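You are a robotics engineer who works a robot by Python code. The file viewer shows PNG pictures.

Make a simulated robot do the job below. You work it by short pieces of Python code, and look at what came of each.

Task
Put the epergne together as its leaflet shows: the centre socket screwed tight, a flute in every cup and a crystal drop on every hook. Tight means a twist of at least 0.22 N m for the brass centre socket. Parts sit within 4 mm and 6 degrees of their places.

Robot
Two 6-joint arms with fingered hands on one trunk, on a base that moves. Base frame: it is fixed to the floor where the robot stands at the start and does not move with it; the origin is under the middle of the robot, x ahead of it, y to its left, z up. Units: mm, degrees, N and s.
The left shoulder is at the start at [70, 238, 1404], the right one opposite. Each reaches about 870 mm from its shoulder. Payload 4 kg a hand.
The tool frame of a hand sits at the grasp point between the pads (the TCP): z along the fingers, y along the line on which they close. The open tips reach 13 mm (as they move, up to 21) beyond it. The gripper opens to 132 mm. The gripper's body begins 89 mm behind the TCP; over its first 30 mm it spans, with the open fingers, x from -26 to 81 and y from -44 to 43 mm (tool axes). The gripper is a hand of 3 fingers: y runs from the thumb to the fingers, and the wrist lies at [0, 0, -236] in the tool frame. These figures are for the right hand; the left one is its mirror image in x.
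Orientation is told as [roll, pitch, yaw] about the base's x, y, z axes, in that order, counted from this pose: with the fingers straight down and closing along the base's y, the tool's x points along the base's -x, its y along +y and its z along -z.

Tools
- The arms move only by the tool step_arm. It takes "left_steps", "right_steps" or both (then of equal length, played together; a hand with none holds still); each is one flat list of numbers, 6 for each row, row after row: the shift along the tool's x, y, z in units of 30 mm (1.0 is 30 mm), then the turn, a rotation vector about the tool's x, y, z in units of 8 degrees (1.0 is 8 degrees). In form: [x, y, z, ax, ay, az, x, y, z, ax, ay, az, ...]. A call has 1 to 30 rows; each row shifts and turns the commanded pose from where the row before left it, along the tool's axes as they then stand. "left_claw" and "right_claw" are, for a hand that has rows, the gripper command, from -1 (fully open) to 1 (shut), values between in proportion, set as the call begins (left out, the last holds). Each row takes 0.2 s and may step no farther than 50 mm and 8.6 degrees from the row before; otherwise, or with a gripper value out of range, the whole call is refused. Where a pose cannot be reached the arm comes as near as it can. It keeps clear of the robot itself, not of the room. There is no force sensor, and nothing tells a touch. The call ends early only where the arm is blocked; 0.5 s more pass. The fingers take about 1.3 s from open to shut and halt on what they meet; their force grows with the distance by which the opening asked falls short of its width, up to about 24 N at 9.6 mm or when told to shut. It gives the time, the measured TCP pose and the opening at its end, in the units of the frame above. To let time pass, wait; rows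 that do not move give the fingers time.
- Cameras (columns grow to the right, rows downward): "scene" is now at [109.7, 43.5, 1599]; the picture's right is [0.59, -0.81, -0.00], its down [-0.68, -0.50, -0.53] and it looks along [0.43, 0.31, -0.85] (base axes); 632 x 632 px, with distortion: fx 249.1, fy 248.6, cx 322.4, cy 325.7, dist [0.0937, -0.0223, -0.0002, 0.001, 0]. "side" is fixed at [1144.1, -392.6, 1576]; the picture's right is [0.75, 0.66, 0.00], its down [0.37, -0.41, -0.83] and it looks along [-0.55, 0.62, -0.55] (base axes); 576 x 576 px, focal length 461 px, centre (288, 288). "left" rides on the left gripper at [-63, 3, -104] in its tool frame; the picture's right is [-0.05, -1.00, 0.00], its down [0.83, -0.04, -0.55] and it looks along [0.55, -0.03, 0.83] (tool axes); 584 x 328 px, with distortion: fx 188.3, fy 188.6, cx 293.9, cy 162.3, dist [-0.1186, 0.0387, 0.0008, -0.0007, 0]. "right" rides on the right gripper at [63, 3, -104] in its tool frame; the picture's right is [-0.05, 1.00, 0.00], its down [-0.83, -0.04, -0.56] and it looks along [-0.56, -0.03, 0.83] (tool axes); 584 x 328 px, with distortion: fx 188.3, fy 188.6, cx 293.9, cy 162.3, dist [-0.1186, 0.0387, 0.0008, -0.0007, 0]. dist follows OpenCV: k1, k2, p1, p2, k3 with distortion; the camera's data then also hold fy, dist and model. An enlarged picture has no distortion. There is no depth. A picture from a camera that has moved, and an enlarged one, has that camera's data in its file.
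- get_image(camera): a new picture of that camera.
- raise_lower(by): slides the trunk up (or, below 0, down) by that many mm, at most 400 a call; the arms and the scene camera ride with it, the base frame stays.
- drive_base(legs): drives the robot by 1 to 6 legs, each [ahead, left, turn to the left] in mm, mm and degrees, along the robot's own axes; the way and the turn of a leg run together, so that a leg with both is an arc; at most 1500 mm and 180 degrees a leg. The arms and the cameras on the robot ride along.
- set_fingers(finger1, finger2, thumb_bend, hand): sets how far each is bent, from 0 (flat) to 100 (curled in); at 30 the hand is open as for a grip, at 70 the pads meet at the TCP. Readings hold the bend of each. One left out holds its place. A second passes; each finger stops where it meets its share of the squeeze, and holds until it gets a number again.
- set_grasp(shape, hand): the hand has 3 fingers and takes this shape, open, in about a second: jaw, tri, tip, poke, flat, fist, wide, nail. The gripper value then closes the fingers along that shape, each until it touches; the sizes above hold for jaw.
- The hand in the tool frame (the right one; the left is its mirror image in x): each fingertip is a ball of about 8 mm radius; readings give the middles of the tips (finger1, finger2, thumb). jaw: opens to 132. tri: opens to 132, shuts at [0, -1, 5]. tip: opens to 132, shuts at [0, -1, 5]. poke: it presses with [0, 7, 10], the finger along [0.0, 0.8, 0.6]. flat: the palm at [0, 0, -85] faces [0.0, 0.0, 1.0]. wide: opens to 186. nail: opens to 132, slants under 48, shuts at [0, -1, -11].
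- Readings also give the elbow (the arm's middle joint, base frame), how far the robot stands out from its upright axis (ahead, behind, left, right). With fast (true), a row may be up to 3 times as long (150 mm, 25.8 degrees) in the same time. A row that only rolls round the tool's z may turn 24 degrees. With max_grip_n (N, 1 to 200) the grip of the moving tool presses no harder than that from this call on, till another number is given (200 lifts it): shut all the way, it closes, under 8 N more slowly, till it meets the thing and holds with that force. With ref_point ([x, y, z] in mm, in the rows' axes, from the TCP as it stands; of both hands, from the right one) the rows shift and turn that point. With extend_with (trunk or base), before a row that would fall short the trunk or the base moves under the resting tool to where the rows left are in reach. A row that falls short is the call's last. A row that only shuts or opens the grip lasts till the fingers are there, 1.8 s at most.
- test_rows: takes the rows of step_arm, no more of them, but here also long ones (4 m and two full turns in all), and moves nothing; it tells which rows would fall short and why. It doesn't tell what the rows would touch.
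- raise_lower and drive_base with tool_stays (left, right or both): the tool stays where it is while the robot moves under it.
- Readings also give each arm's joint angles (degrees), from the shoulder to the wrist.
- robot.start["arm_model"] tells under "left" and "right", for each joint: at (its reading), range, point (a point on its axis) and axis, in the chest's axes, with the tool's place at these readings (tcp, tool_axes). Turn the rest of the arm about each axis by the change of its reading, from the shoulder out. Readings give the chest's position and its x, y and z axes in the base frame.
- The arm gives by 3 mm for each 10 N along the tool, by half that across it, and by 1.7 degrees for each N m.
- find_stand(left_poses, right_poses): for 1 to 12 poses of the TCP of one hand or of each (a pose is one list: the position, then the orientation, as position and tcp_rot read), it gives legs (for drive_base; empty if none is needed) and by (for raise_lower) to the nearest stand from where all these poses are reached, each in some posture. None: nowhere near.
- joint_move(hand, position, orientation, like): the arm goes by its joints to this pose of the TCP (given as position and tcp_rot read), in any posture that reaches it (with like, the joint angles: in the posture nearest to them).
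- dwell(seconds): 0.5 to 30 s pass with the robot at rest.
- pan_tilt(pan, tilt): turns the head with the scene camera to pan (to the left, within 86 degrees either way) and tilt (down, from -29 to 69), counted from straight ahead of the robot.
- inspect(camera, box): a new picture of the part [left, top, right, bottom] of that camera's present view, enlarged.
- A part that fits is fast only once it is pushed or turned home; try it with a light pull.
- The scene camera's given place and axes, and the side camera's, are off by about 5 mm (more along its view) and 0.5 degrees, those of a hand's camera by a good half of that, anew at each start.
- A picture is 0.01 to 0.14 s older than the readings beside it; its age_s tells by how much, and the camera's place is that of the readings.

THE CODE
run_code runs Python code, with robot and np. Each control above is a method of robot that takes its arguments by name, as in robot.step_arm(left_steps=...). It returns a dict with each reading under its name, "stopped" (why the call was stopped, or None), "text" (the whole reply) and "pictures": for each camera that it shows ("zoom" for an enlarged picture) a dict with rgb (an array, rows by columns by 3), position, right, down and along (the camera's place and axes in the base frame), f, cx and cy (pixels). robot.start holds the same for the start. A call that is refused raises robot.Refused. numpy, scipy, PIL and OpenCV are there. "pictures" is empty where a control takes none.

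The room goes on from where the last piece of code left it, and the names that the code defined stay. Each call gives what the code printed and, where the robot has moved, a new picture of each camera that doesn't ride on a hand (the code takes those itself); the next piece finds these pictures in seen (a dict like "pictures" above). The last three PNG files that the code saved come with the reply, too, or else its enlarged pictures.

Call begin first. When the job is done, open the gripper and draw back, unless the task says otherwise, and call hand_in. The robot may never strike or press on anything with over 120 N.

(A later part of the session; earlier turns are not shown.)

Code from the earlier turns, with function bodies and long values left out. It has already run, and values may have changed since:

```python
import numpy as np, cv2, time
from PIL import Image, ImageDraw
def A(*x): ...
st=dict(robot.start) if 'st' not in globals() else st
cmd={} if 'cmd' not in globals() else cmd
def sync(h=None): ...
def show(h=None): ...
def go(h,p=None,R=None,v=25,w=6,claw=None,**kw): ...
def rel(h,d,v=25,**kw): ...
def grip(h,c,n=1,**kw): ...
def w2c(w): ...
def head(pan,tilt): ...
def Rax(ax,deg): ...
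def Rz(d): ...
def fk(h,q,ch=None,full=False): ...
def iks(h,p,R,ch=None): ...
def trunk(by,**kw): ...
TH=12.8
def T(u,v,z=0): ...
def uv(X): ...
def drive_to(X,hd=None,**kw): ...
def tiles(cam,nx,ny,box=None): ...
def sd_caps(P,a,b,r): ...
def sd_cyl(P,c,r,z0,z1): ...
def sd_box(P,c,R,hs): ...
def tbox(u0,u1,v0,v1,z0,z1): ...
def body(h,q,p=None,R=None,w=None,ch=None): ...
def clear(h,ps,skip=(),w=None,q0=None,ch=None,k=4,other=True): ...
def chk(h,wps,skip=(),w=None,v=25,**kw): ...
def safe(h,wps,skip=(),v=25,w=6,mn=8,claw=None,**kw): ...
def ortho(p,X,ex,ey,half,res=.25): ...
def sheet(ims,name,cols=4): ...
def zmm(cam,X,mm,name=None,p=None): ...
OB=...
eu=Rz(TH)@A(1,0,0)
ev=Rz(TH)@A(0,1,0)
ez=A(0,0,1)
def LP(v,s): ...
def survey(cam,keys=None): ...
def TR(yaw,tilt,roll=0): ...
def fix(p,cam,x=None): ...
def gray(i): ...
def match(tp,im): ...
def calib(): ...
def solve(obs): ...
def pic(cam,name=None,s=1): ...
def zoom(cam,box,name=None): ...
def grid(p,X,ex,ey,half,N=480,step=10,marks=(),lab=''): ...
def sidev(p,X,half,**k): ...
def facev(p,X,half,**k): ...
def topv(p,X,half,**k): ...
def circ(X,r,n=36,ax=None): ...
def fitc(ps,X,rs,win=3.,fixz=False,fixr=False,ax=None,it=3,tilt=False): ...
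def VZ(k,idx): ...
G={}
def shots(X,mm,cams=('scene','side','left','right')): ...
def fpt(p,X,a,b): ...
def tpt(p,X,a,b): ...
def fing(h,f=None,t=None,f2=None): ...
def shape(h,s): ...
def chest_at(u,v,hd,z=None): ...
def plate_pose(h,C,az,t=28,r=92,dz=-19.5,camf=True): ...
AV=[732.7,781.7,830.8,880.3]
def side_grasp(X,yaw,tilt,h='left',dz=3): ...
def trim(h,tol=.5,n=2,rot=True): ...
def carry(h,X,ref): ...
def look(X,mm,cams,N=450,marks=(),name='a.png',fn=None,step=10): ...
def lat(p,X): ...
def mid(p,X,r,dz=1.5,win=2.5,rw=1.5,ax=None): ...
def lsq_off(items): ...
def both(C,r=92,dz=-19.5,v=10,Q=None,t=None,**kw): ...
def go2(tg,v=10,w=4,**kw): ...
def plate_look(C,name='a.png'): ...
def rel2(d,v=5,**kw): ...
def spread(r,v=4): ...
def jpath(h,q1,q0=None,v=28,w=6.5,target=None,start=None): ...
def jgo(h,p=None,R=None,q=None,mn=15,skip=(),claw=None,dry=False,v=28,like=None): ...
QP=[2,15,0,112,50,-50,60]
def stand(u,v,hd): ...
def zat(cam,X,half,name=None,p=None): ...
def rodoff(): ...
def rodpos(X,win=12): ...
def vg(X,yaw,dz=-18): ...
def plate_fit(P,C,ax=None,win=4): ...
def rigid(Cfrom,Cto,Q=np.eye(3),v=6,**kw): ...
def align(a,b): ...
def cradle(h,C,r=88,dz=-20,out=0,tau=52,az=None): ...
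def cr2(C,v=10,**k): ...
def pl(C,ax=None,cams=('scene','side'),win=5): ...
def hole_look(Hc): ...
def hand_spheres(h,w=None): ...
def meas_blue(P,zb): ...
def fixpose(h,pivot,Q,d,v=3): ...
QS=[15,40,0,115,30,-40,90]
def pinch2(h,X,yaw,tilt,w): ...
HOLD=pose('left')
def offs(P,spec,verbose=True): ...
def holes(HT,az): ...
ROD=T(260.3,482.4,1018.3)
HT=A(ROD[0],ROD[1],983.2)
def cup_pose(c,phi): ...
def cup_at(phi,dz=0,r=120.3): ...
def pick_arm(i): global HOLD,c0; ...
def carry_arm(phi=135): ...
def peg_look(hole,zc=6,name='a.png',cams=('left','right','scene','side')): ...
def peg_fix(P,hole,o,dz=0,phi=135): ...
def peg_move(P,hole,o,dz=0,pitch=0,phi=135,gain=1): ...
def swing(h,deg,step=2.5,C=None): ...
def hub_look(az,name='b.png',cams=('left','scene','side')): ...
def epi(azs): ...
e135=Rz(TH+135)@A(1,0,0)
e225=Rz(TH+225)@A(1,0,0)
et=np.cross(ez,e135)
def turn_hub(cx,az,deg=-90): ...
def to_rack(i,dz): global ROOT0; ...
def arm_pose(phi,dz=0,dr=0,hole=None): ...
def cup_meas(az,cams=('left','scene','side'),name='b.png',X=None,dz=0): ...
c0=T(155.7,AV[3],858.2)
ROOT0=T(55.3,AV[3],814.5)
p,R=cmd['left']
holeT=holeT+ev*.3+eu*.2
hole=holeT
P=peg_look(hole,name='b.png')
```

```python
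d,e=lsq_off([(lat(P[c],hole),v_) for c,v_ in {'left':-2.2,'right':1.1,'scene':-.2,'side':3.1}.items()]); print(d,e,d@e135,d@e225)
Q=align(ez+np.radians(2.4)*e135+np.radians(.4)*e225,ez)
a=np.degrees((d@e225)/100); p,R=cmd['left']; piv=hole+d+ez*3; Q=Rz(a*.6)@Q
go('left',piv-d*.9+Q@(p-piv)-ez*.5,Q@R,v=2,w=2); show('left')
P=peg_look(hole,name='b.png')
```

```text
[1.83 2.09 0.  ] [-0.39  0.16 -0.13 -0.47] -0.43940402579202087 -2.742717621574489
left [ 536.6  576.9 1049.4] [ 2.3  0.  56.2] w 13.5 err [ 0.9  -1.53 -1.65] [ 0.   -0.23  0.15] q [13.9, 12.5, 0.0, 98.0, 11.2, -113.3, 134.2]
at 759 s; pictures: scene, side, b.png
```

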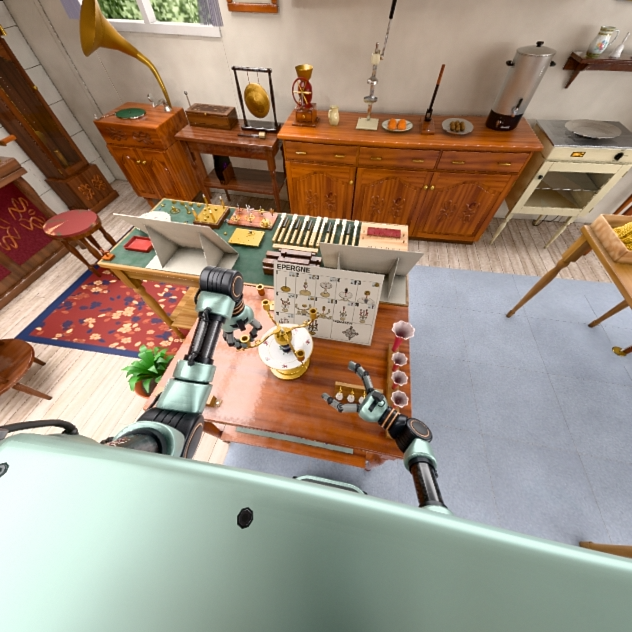

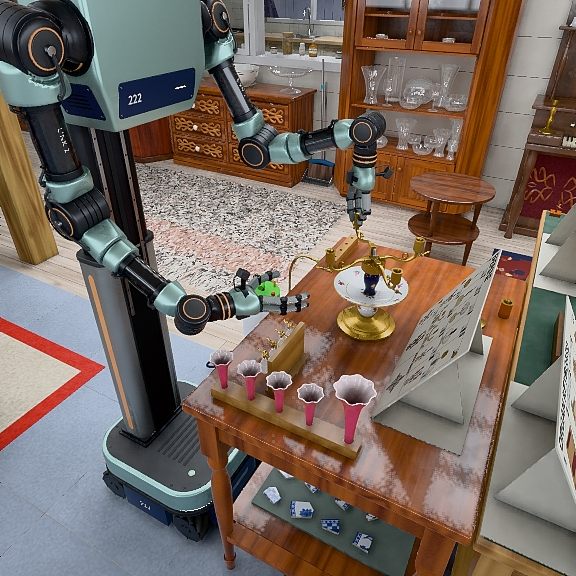

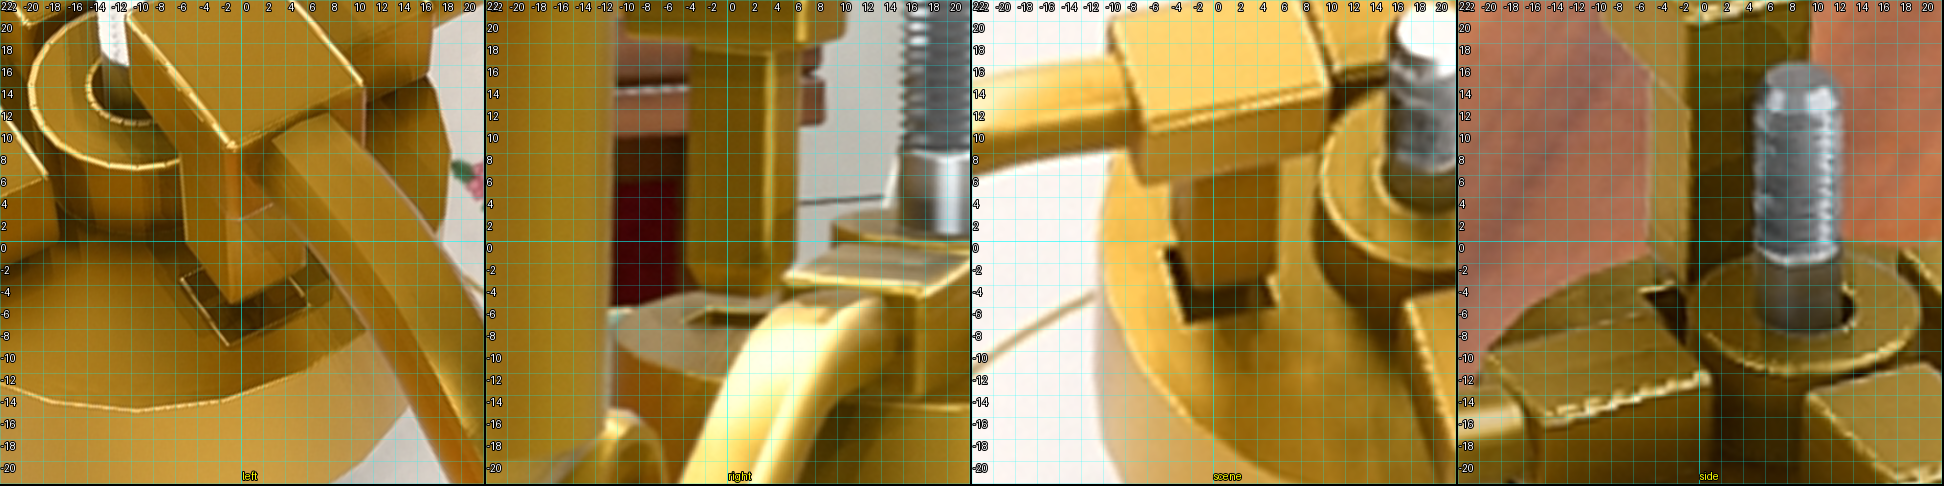

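```python
peg_move(P,hole,{'left':.1,'right':.2,'scene':.6,'side':.1},dz=-13,gain=.7)
P=peg_look(hole,name='b.png')
```

```text
peg-hole radial -0.44 tang 0.29 res [-0.08  0.13 -0.1  -0.15]
left [ 536.3  578.5 1036.5] [ 2.3  0.1 56.1] w 13.5 err [ 0.75 -0.27 -1.55] [-0.08 -0.18  0.05] q [13.3, 12.2, 0.0, 96.4, 10.8, -111.0, 133.9]
at 760 s; pictures: scene, side, b.png
```

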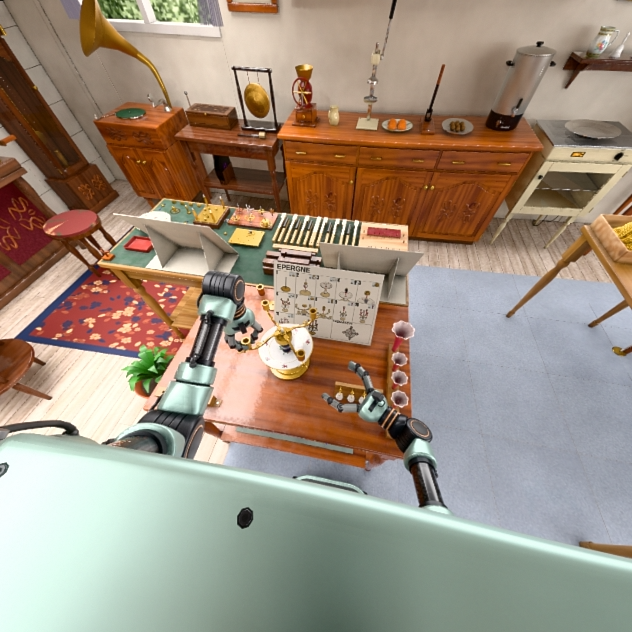

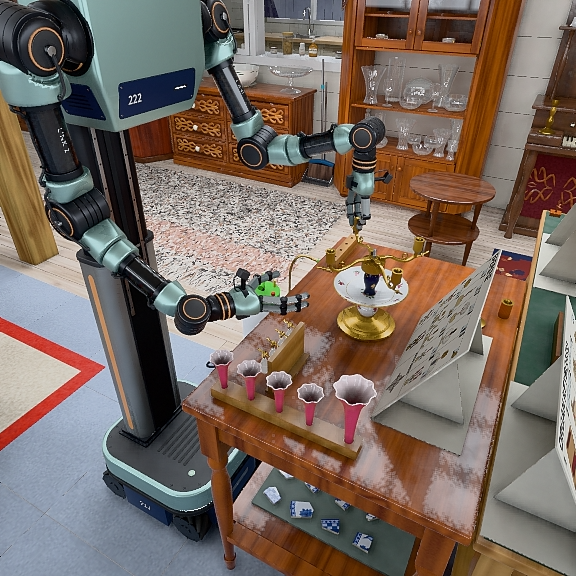

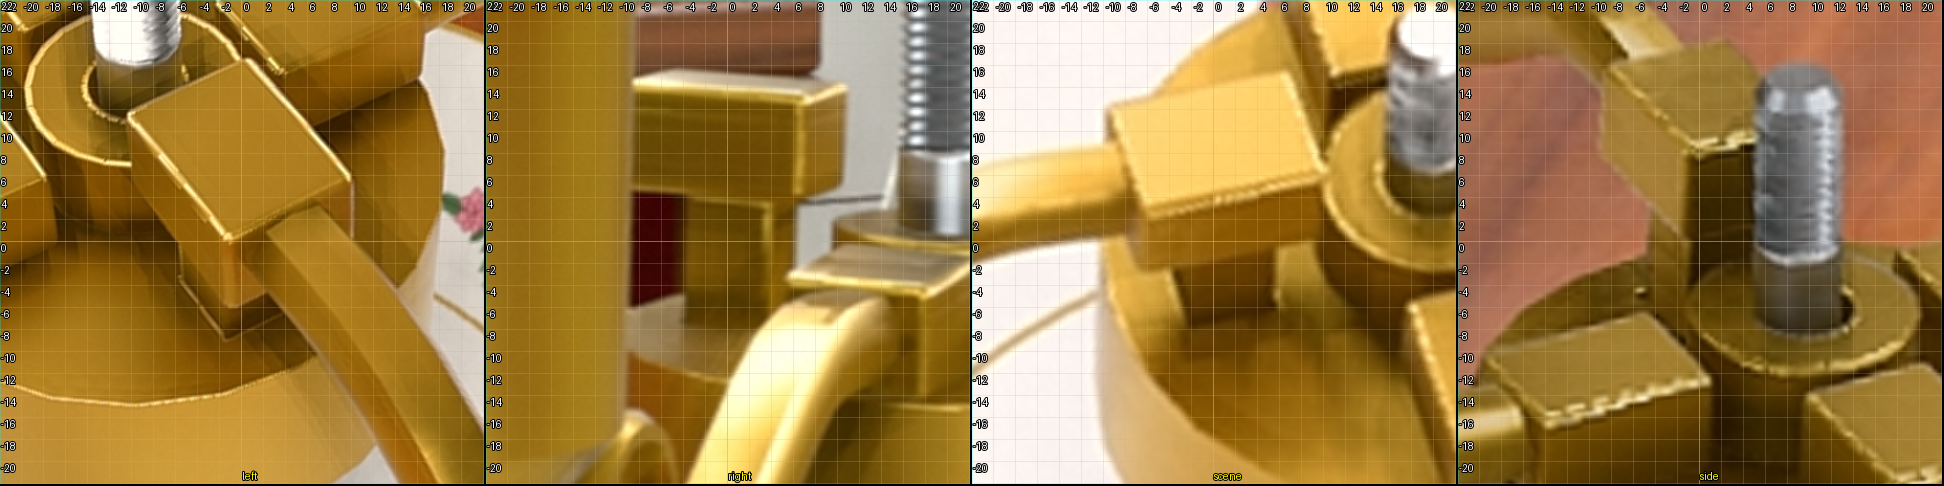

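```python
fixpose('left',cmd['left'][0],Rax(et,-1.3),A(0,0,-11.5),v=1.5); show('left')
P=peg_look(hole,name='b.png')
```

```text
left [ 536.8  579.2 1026.5] [ 3.4 -0.1 56. ] w 14.0 err [ 1.25  0.43 -0.05] [ 0.01 -0.48 -0.06] q [13.3, 11.2, 0.0, 94.4, 8.7, -109.9, 133.0]
at 763 s; pictures: scene, side, b.png
```

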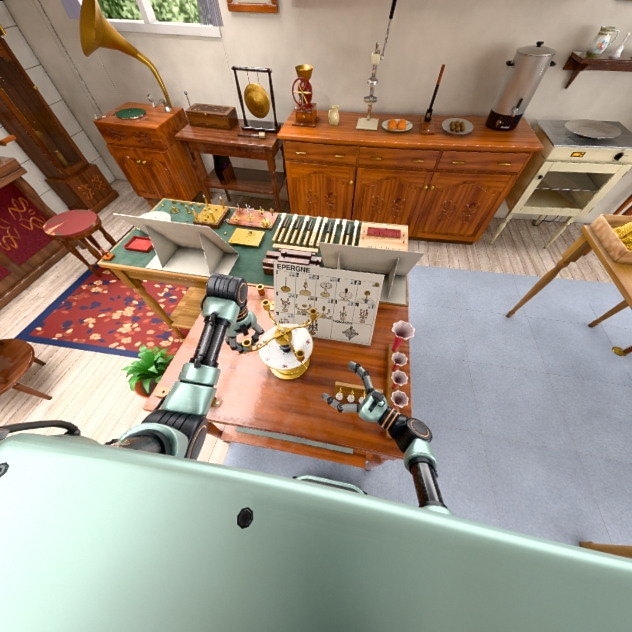

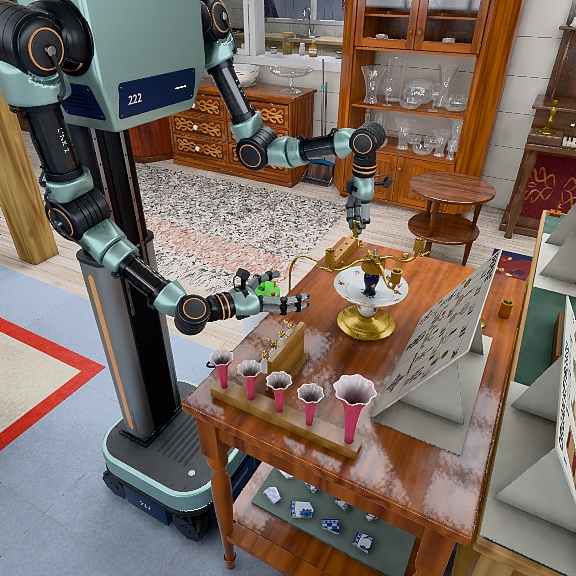

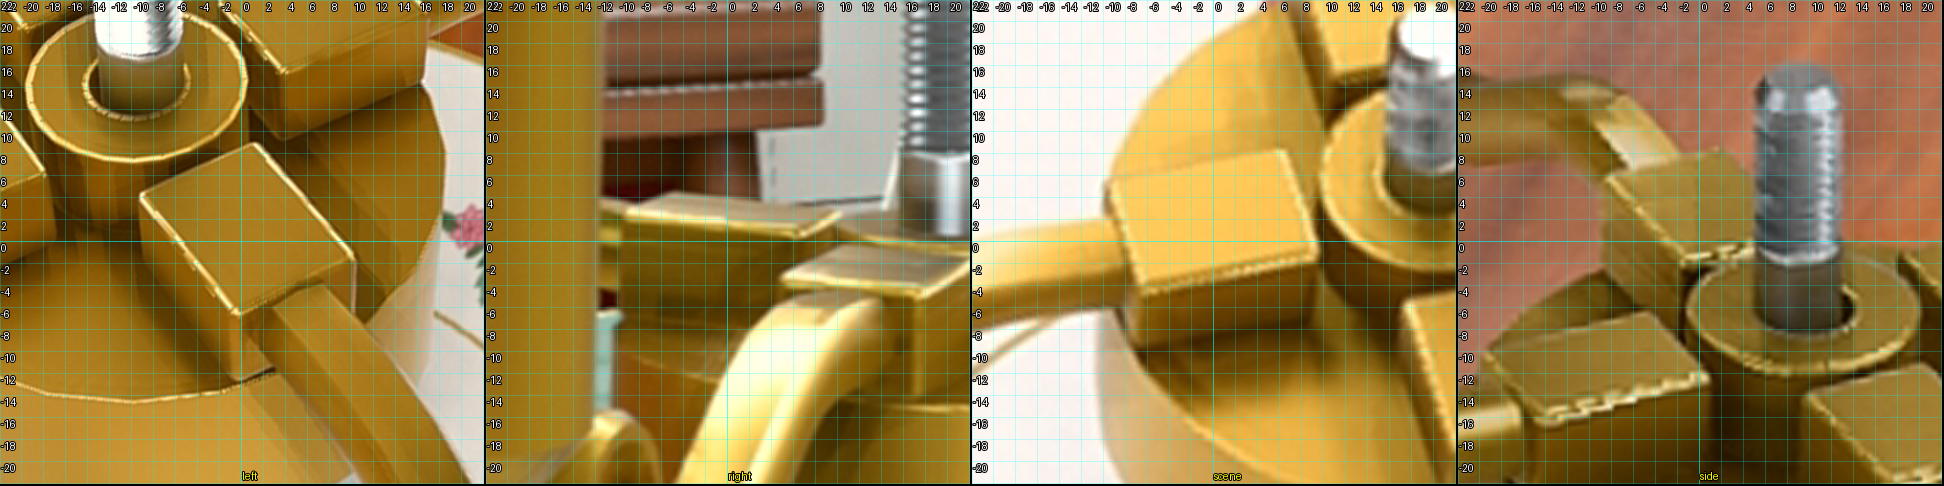

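```python
rel('left',[0,0,-3.5],v=1.5); sync('left'); grip('left',w2c(44),n=3); show('left')
p,R=cup_pose(cup_at(134,34,121.5),134); go('left',p,R,v=8,w=2); show('left')
epi([45,135,225,315])
P=look(HT+ez*8,45,['left','right','scene','side'],N=480,name='a.png',step=5)
CUPS={}
for a in (44,134,224,314): CUPS[a]=cup_meas(a,cams=('scene','side'),name=None,dz=1)
```

```text
left [ 535.1  577.  1021.1] [ 3.4  0.  56.1] w 44.6 err [ 1.1 -0.8 -1.8] [-0.03  0.14  0.  ] q [13.0, 11.0, 0.0, 94.1, 8.5, -109.2, 133.0]
left [ 535.2  580.2 1051.8] [ 0.1 -0.1 56.6] w 44.6 err [ 0.24 -0.31 -0.8 ] [ 0.14  0.03 -0.2 ] q [13.1, 14.4, 0.0, 99.0, 14.9, -111.9, 135.9]
cup r 120.9 az 43.8 z 1029.4 (array([13.54,  9.27]), np.float64(0.82))
cup r 121.1 az 133.1 z 1029.6 (array([13.46,  9.23]), np.float64(0.78))
cup r 119.4 az 223.0 z 1029.8 (array([13.41,  9.38]), np.float64(0.83))
cup r 119.1 az 313.6 z 1029.6 (array([13.49,  9.4 ]), np.float64(0.89))
at 767 s; pictures: scene, side, a.png
```

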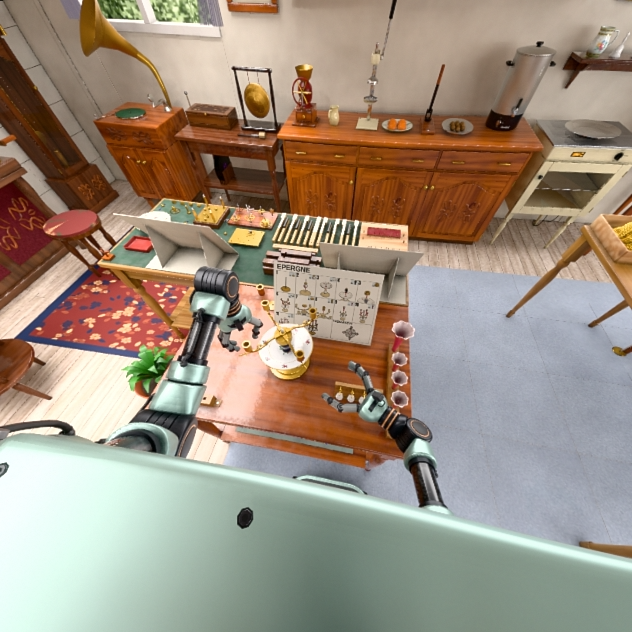

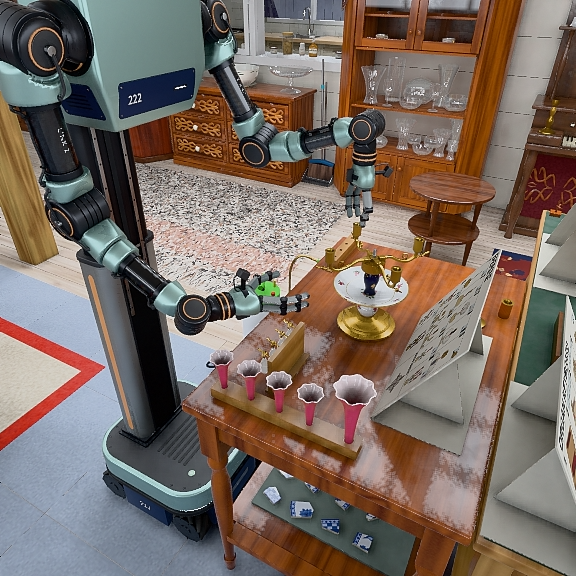

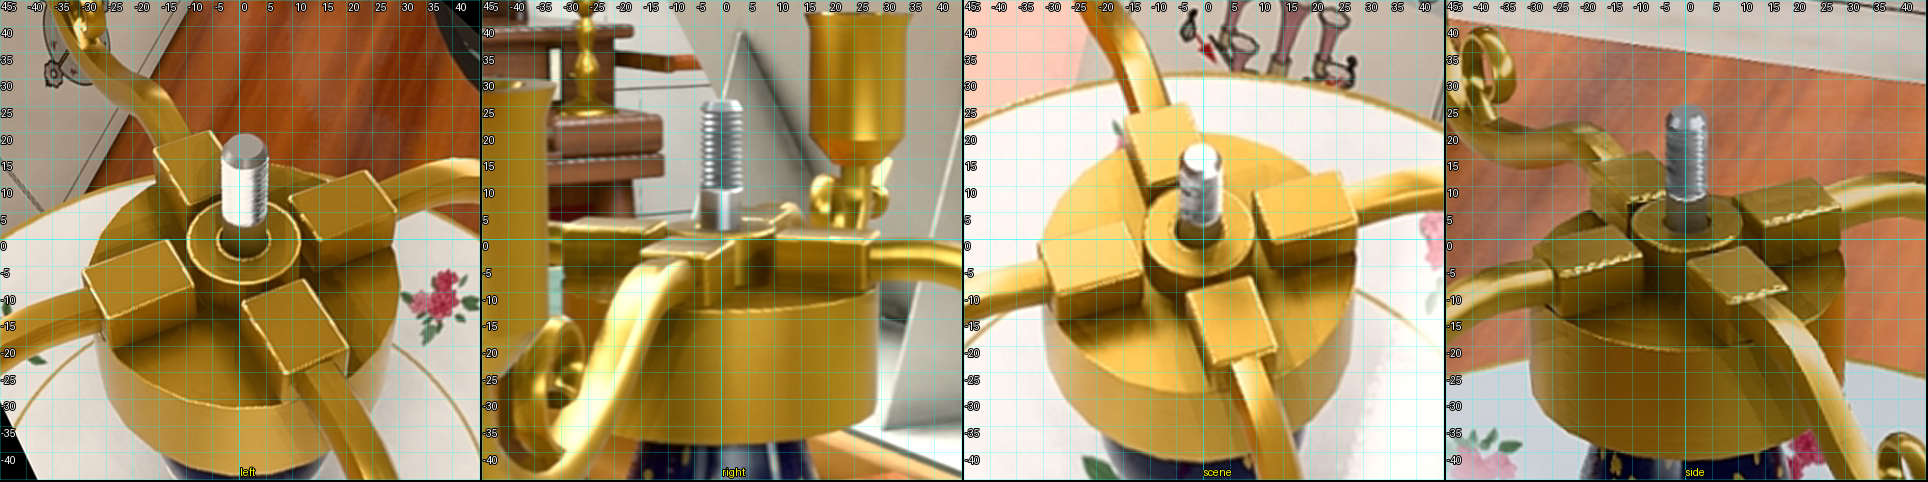

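```python
def epi(azs,z0=171.3):
    for k in list(OB):
        if k.startswith('E'): OB.pop(k)
    for i,a in enumerate(azs):
        e=Rz(TH+a)@A(1,0,0); C=A(ROD[0],ROD[1],0)
        def q(r,z): return C+e*r+ez*(z+z0)
        OB[f'E{i}cup']=('cyl',q(120.2,0),13.6,818+z0,858.5+z0); OB[f'E{i}r']=('caps',q(12,817),q(35,819),7)
        OB[f'E{i}a']=('caps',q(35,819),q(90,799),5); OB[f'E{i}b']=('caps',q(90,799),q(118,808),5)
        OB[f'E{i}s']=('caps',q(86,815),q(86,814),10); OB[f'E{i}h']=('caps',q(115,803),q(155,817),4)
epi([43.5,133.5,223.5,313.5])
p,R=cup_pose(cup_at(110,30,200),90); safe('left',[(p,R)])
sc=pic('scene'); a=zmm('scene',T(464,370,912),190,p=sc)
b=zmm('scene',G['cap'][0],50); c=zmm('scene',G['socket'][0]-ez*20,50); d=zmm('side',G['socket'][0]-ez*20,50); e=zmm('side',G['cap'][0],50)
Image.fromarray(a['rgb']).resize((1264,1264),Image.LANCZOS).save('a.png')
sheet([x['rgb'] for x in (b,c,d,e) if x],'b.png',4)
```

```text
at 769 s; pictures: scene, side, a.png
```

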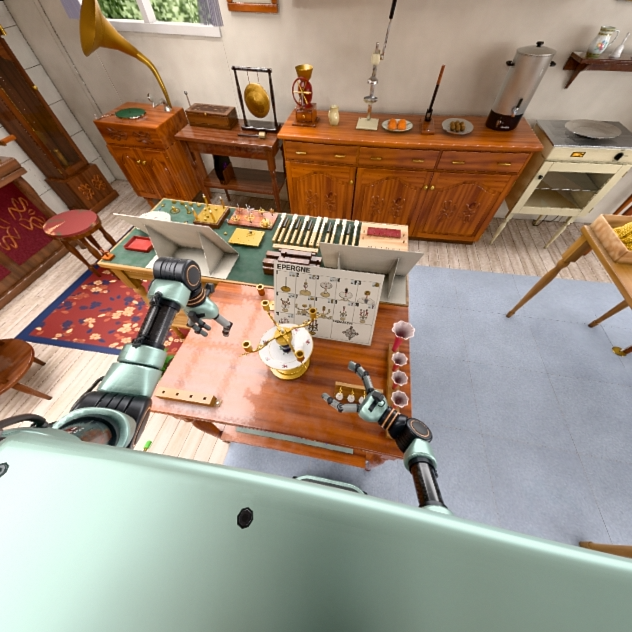

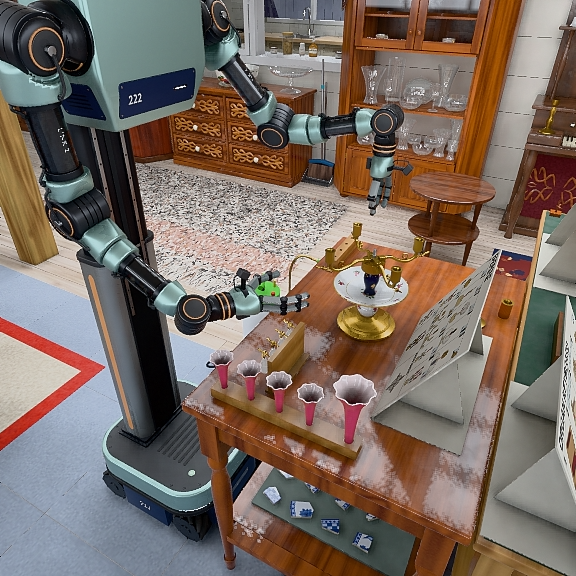

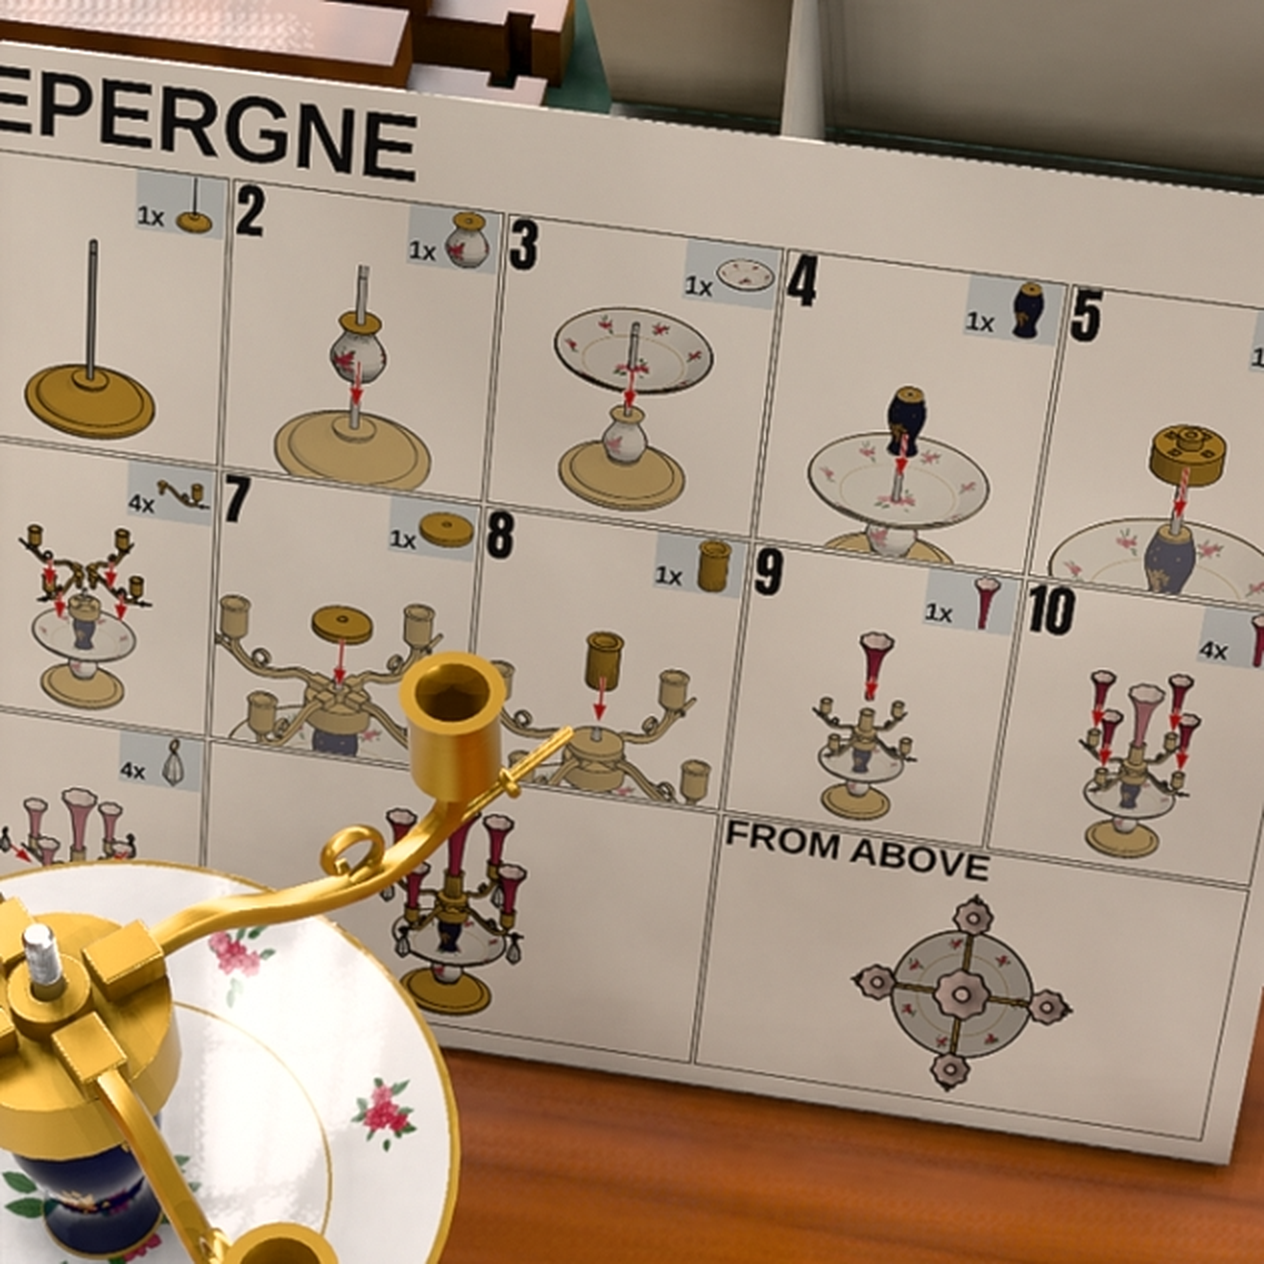

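```python
print(uv(G['cap'][0]),G['cap'][1:],uv(G['socket'][0]),G['socket'][1:])
for k in ['socket','cap','leaflet','leafback','leafback2','armrack','armtab']: print(k,OB[k][0],[np.round(uv(x),1) if np.shape(x)==(3,) and i==0 else np.round(x,1) for i,x in enumerate(OB[k][1:]) if np.ndim(x)<2])
for zc in (1150,1200,1250):
    ch=chest_at(-255,396,0,zc)
    for nm,(p,R),w in [('sock',side_grasp(T(592.9,707.8,812),0,62),60),('cap',pinch2('left',T(527,632.5,789.5),-38,50,53),70),('cap2',pinch2('left',T(527,632.5,789.5),-25,45,53),70)]:
        qs=iks('left',p,R,ch)
        if qs: q=[x for x in qs if abs(x[4])<100][0] if any(abs(x[4])<100 for x in qs) else qs[0]; print(zc,nm,q.round(),clear('left',[(p,R)],skip=('socket',) if nm=='sock' else ('cap',),w=w,q0=q,ch=ch,other=False,k=5))
        else: print(zc,nm,'none')
print(uv(fk('right',A(QS))[0]),uv(fk('right',A(QP))[0]),uv(fk('left',A(QP))[0]))
```

```text
[527.41 632.44 790.  ] () [592.88 707.81 829.53] (array([16.99, 11.4 ]), np.float64(0.66))
socket cyl [array([592.9, 707.8, 829.5]), np.int64(17), np.float64(780.5), np.int64(831)]
cap cyl [array([527.4, 632.4, 790. ]), np.int64(27), np.float64(780.5), np.int64(791)]
leaflet box [array([466., 370., 914.]), array([  4., 214., 152.])]
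leafback box [array([484.5, 370. , 784. ]), array([ 95.5, 214. ,   2. ])]
leafback2 box [array([530., 370., 861.]), array([ 50., 170.,  79.])]
armrack box [array([ 55. , 805. , 797.8]), array([ 17. , 105. ,  17.2])]
armtab box [array([ 55. , 687.5, 785.2]), array([15. , 12.5,  4.8])]
1150 sock [ 48.   7.   0.  41.  16. -28.  78.] [('table', (12, 'ftip', 0)), ('cap', (31, 'th', 0)), ('E1h', (52, 'fore', 0)), ('E1cup', (65, 'fore', 0)), ('plate', (67, 'fore', 0))]
1150 cap [ 48.  11.   0.  43.  46. -59.  24.] [('table', (0, 'thtip', 0)), ('leafback', (7, 'thtip', 0)), ('socket', (22, 'f', 0)), ('leaflet', (35, 'th', 0)), ('leafback2', (50, 'thtip', 0))]
1150 cap2 [ 45.   7.   0.  53.  28. -59.  47.] [('table', (0, 'thtip', 0)), ('leafback', (1, 'thtip', 0)), ('socket', (24, 'f', 0)), ('leaflet', (30, 'th', 0)), ('leafback2', (44, 'th', 0))]
1200 sock [ 54.   7.   0.  20.  30. -14.  62.] [('table', (12, 'ftip', 0)), ('cap', (31, 'th', 0)), ('E1h', (33, 'fore', 0)), ('E1cup', (45, 'fore', 0)), ('E1b', (56, 'fore', 0))]
1200 cap [ 52.  10.   0.  28.  51. -51.  14.] [('table', (0, 'thtip', 0)), ('leafback', (7, 'thtip', 0)), ('socket', (22, 'f', 0)), ('leaflet', (35, 'th', 0)), ('leafback2', (50, 'thtip', 0))]
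1200 cap2 [ 45.   7.   0.  44.  30. -51.  41.] [('table', (0, 'thtip', 0)), ('leafback', (1, 'thtip', 0)), ('socket', (24, 'f', 0)), ('E1h', (29, 'fore', 0)), ('leaflet', (30, 'th', 0))]
1250 sock none
1250 cap none
1250 cap2 [ 50.   6.   0.  25.  37. -39.  31.] [('table', (0, 'thtip', 0)), ('leafback', (1, 'thtip', 0)), ('socket', (24, 'f', 0)), ('leaflet', (30, 'th', 0)), ('E1h', (30, 'fore', 0))]
[ 370.28  -91.51 1399.64] [ 304.82   76.41 1206.03] [ 302.84  429.37 1205.83]
at 769 s; pictures: none, as the robot has not moved
```

```python
ch=chest_at(-255,396,0,1150)
for q in (QS,[15,55,0,125,30,-40,90],[0,45,0,125,20,-40,90],[-10,40,0,135,20,-30,90]):
    p,R=fk('right',A(q),ch); print(q,uv(p).round(),clear('right',[(p,R)],q0=A(q),ch=ch,other=False,k=3))
for q in ([10,45,0,120,20,-50,60],[20,35,0,110,20,-50,60]):
    p,R=fk('left',A(q),ch); print(q,uv(p).round(),clear('left',[(p,R)],q0=A(q),ch=ch,other=False,k=3))
print(st['robot x, y, heading'], {k:v for k,v in st.items() if 'stands' in k or 'out' in k})
```

```text
[15, 40, 0, 115, 30, -40, 90] [ 406.   50. 1056.] [('flute0', (66, 'fore', 0)), ('bigflute', (77, 'th', 0)), ('flute1', (95, 'fore', 0))]
[15, 55, 0, 125, 30, -40, 90] [ 365.   63. 1135.] [('bigflute', (139, 'th', 0)), ('flute0', (141, 'fore', 0)), ('flute1', (168, 'fore', 0))]
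[0, 45, 0, 125, 20, -40, 90] [349.  69. 989.] [('bigflute', (11, 'thtip', 0)), ('flute3', (62, 'th', 0)), ('flute0', (68, 'fore', 0))]
[-10, 40, 0, 135, 20, -30, 90] [ 291.  154. 1000.] [('bigflute', (54, 'ftip', 0)), ('flute0', (54, 'fore', 0)), ('flute1', (55, 'lump', 0))]
[10, 45, 0, 120, 20, -50, 60] [ 379.  773. 1020.] [('armrack', (109, 'fore', 0)), ('table', (133, 'elbow', 0)), ('E1h', (133, 'wrist', 0))]
[20, 35, 0, 110, 20, -50, 60] [ 428.  782. 1034.] [('armrack', (86, 'fore', 0)), ('table', (91, 'elbow', 0)), ('E0h', (140, 'th', 0))]
[143.8, 166.2, 13.3] {'stands out': [579.0, 259.0, 480.0, 297.0], 'right hand out of reach, approached as far as the arm can': 'row 1', "right joints allow a turn about the tool's z of": [200.0, -140.0], "left joints allow a turn about the tool's z of": [260.0, -80.0], 'left hand out of reach, approached as far as the arm can': "row 12 (row 12: the arm would meet the robot's body; short by 3.0 mm and 5.0 degrees)"}
at 769 s; pictures: none, as the robot has not moved
```

```python
QR=A(15,55,0,125,30,-40,90); QL=A(10,45,0,120,20,-50,60)
p,R=cmd['right']; safe('right',[(p-R[:,2]*40+ez*60-ev*40,None)],mn=15)
jgo('right',q=QR,dry=True); jgo('left',q=QL,dry=True)
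```

```text
right [ 15.  55.   0. 125.  30. -40.  90.] [ 329.03  -77.4  1478.15] (np.float64(0.0), np.float64(14.3), np.float64(4.1)) [('flute0', (98, 'lump', 0)), ('flute1', (122, 'lump', 0)), ('bigflute', (134, 'ftip', 7)), ('drops', (134, 'f', 0))]
left [ 10.  45.   0. 120.  20. -50.  60.] [ 339.11  632.38 1363.17] (np.float64(0.0), np.float64(12.7), np.float64(3.4)) [('E1cup', (55, 'th', 0)), ('E1h', (77, 'thtip', 0)), ('E1b', (90, 'thtip', 0)), ('E1s', (97, 'thtip', 0))]
at 770 s; pictures: scene, side
```

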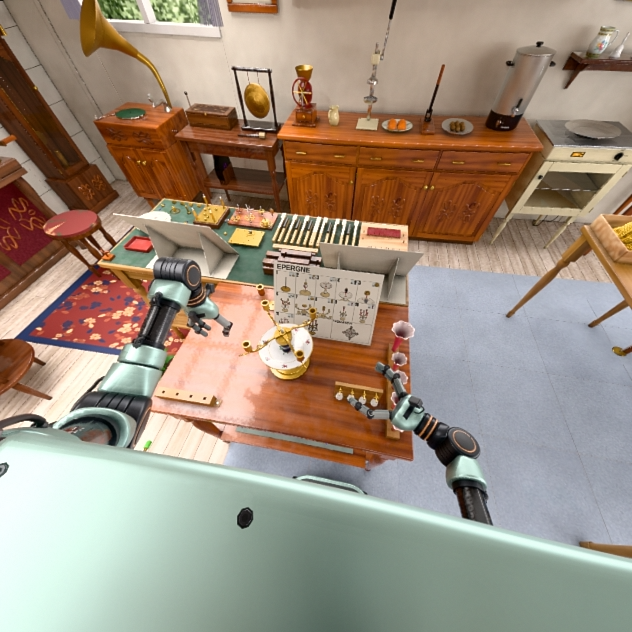

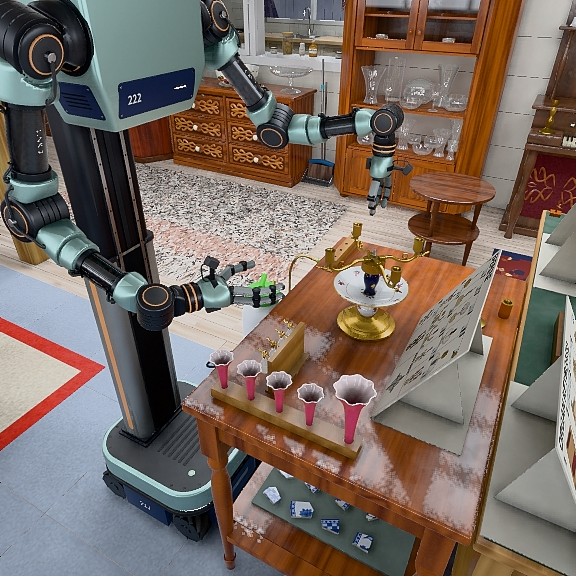

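```python
jgo('right',q=QR); jgo('left',q=QL)
stand(-290,396,0); stand(-258,396,0)
trunk(-200); print(st['chest position']); show()
```

```text
None [116.6, 307.6, 13.0]
stand [-291.14  394.92] 0.1999999999999993
None [149.7, 317.1, 13.0]
stand [-256.76  396.85] 0.1999999999999993
[152.3, 317.8, 1295.0]
left [ 687.3  827.2 1161.8] [ 74.  -29.5 -67.3] w 44.6 err [0. 0. 0.] [0. 0. 0.] q [10.4, 44.0, 0.0, 120.2, 19.7, -51.0, 59.2]
right [ 834.3  131.9 1278.3] [ 88.   58.  -68.5] w 110.2 err [0. 0. 0.] [0. 0. 0.] q [14.4, 56.8, 0.0, 124.8, 30.2, -38.6, 91.6]
at 788 s; pictures: scene, side
```

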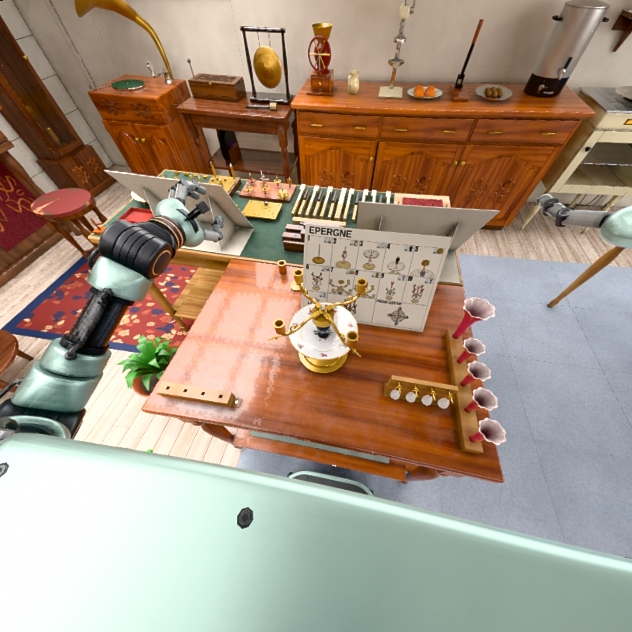

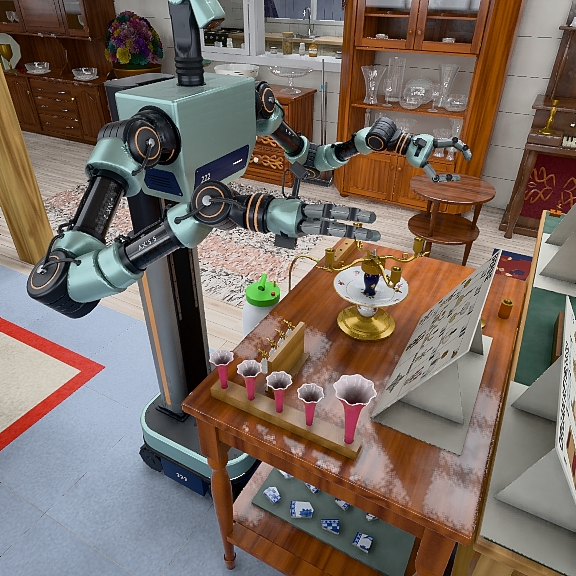

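```python
trunk(-140); head(25,45); print(st['chest position']); show()
SK=T(592.9,707.8,812)
p,R=side_grasp(SK,0,62)
pre=p-R[:,2]*70+ez*15
ps=jgo('left',pre,R,dry=True,like=[40,7,0,60,16,-40,78])
```

```text
[152.6, 316.8, 1154.6]
left [ 687.2  826.2 1020.8] [ 74.1 -29.5 -67.1] w 44.6 err [ 0.3 -2.  -2.3] [0. 0. 0.] q [10.5, 43.8, 0.0, 120.1, 19.7, -50.9, 59.0]
right [ 833.8  132.6 1137.6] [ 87.9  58.  -68.6] w 110.2 err [-0.2 -0.8 -0.4] [-0.04  0.1   0.07] q [14.3, 56.7, 0.0, 124.8, 30.1, -38.6, 91.6]
left [ 33.  10.   0.  74.  12. -45.  86.] [528.44 707.8  861.27] (np.float64(0.0), np.float64(19.0), np.float64(3.8)) [('armrack', (36, 'elbow', 11)), ('socket', (50, 'ftip', 12)), ('table', (60, 'ftip', 12)), ('armtab', (60, 'elbow', 11))]
at 791 s; pictures: scene, side
```

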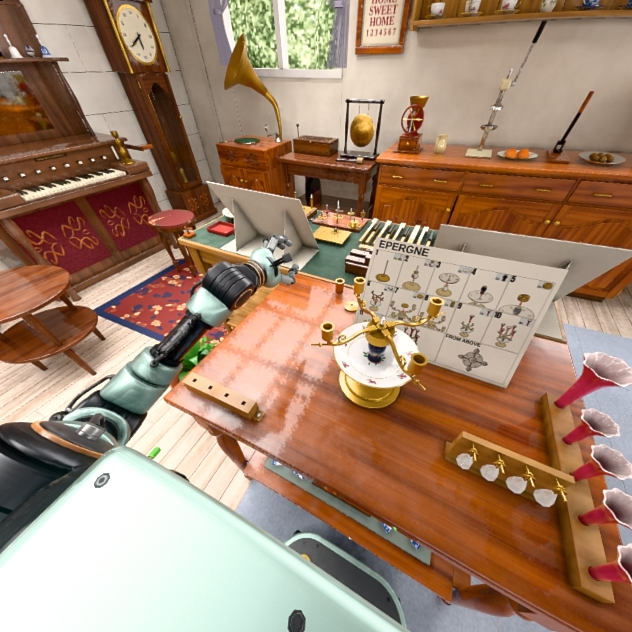

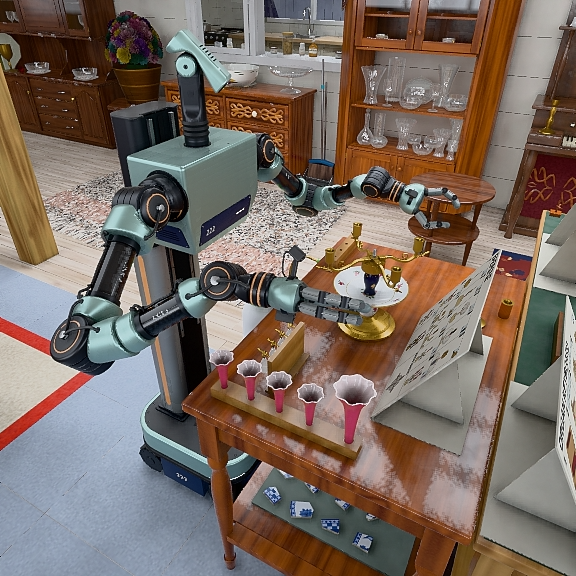

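```python
trunk(15)
jgo('left',pre,R,like=[40,7,0,60,16,-40,78],claw=w2c(64)); trim('left',n=1); show('left')
Ps={c:zmm(c,G['socket'][0]-ez*15,45) for c in ('left','scene','side')}
f=fitc(list(Ps.values()),G['socket'][0],[17,11.4],2.5,it=4); print(uv(f[0]),f[1:])
fl=fitc([Ps['left']],G['socket'][0],[17,11.4],2.5,it=4,fixz=True); print(uv(fl[0]),fl[1:])
Pc={c:zmm(c,G['cap'][0],45) for c in ('left','scene','side')}
sheet([facev(p,G['socket'][0]-ez*20,40,N=500,lab=c,marks=[circ(f[0],17),circ(f[0]-ez*49,15)]) for c,p in Ps.items()]+[facev(p,G['cap'][0],40,N=500,lab=c,marks=[circ(G['cap'][0],26.5)]) for c,p in Pc.items() if p],'a.png',3)
```

```text
left [846.9 793.9 864.2] [  0.2 -62.1  13. ] w 63.1 err [ 0.4  -0.39  2.93] [ 0.11 -0.08  0.38] q [32.4, 9.2, 0.0, 73.9, 11.4, -44.3, 86.4]
[592.85 708.48 829.1 ] (array([17.11, 11.45]), np.float64(0.68))
[592.3  708.49 829.53] (array([17.12, 11.46]), np.float64(0.94))
at 797 s; pictures: scene, side, a.png
```

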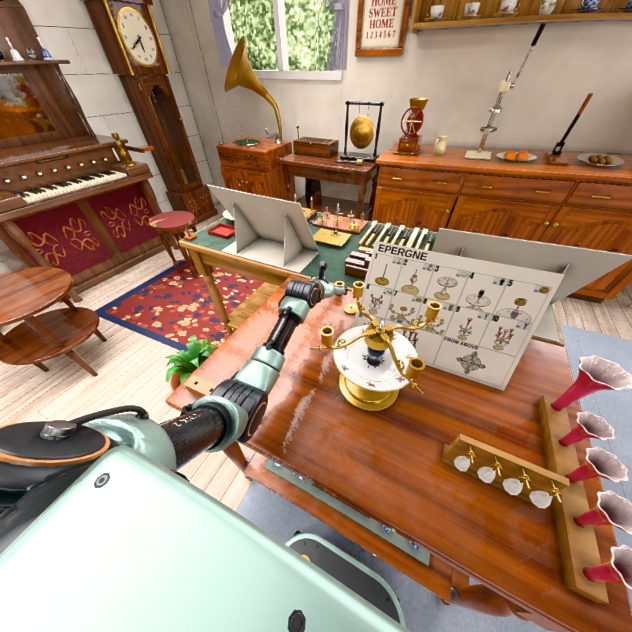

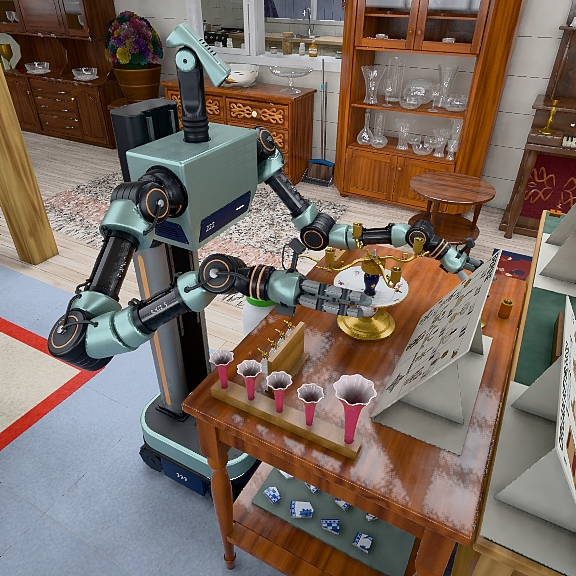

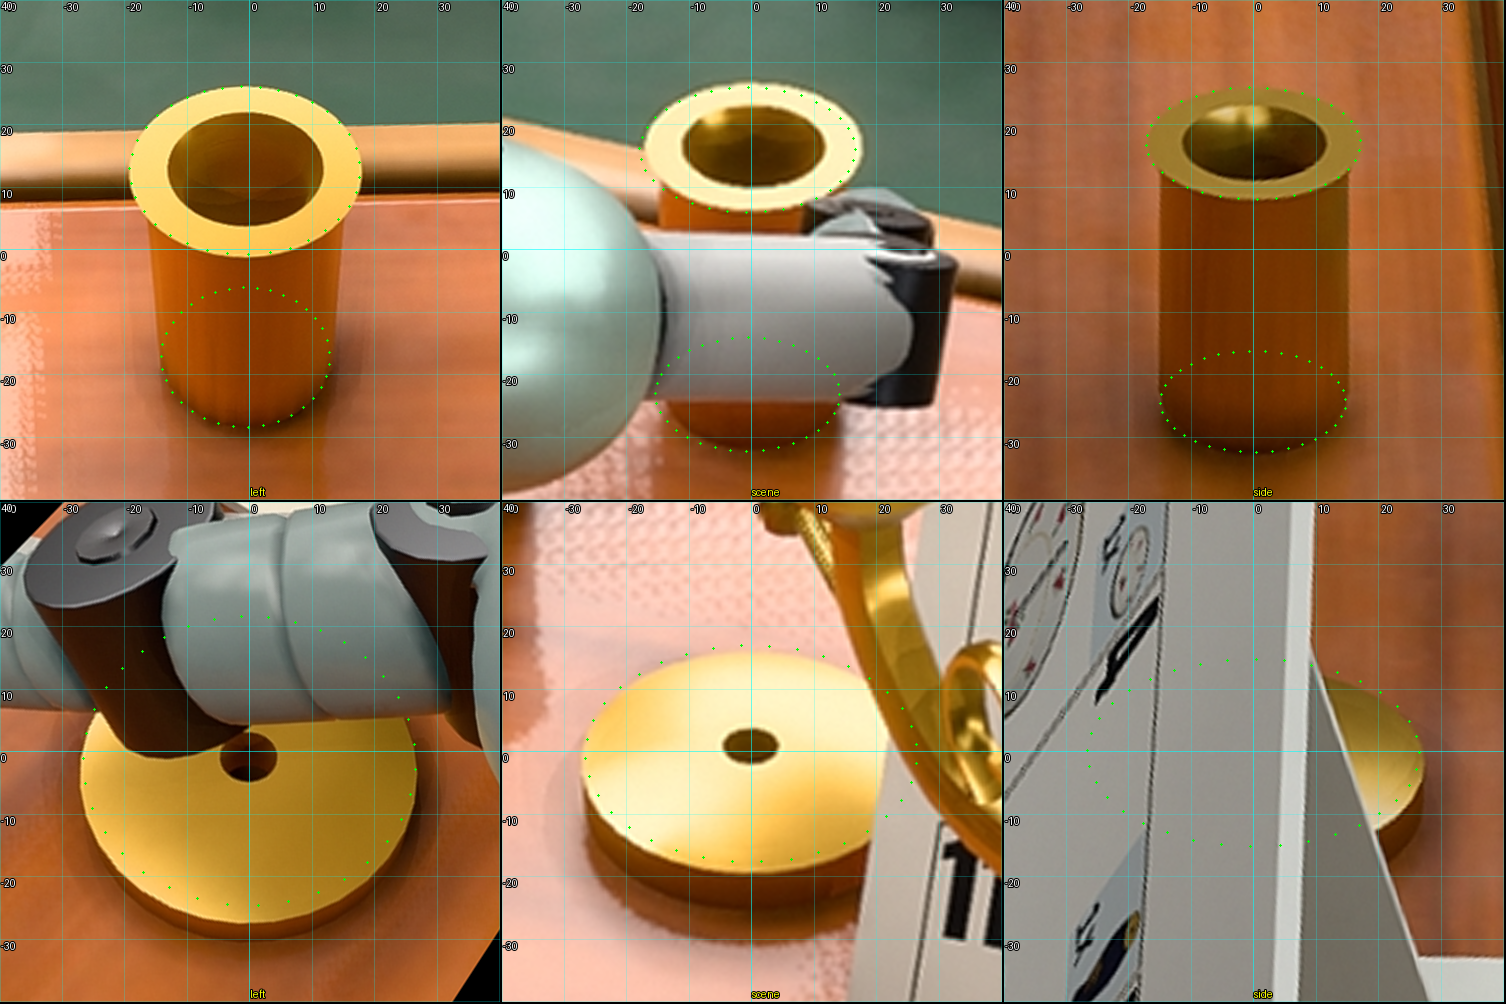

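```python
SK=T(592.4,708.5,807.5)
p,R=side_grasp(SK,0,62,dz=4); p=p-R[:,1]*1.0
safe('left',[(p-eu*35+ez*10,R)],skip=('socket',),mn=5,v=15); trim('left',n=1)
safe('left',[(p,R)],skip=('socket',),mn=5,v=8); show('left')
P=look(SK,45,['left','scene','side'],N=450)
```

```text
left [904.9 807.7 810. ] [  0.2 -62.   12.4] w 63.1 err [-0.59  0.32  0.62] [ 0.09  0.02 -0.22] q [47.3, 7.0, 0.0, 38.9, 17.3, -24.9, 75.7]
at 801 s; pictures: scene, side, a.png
```

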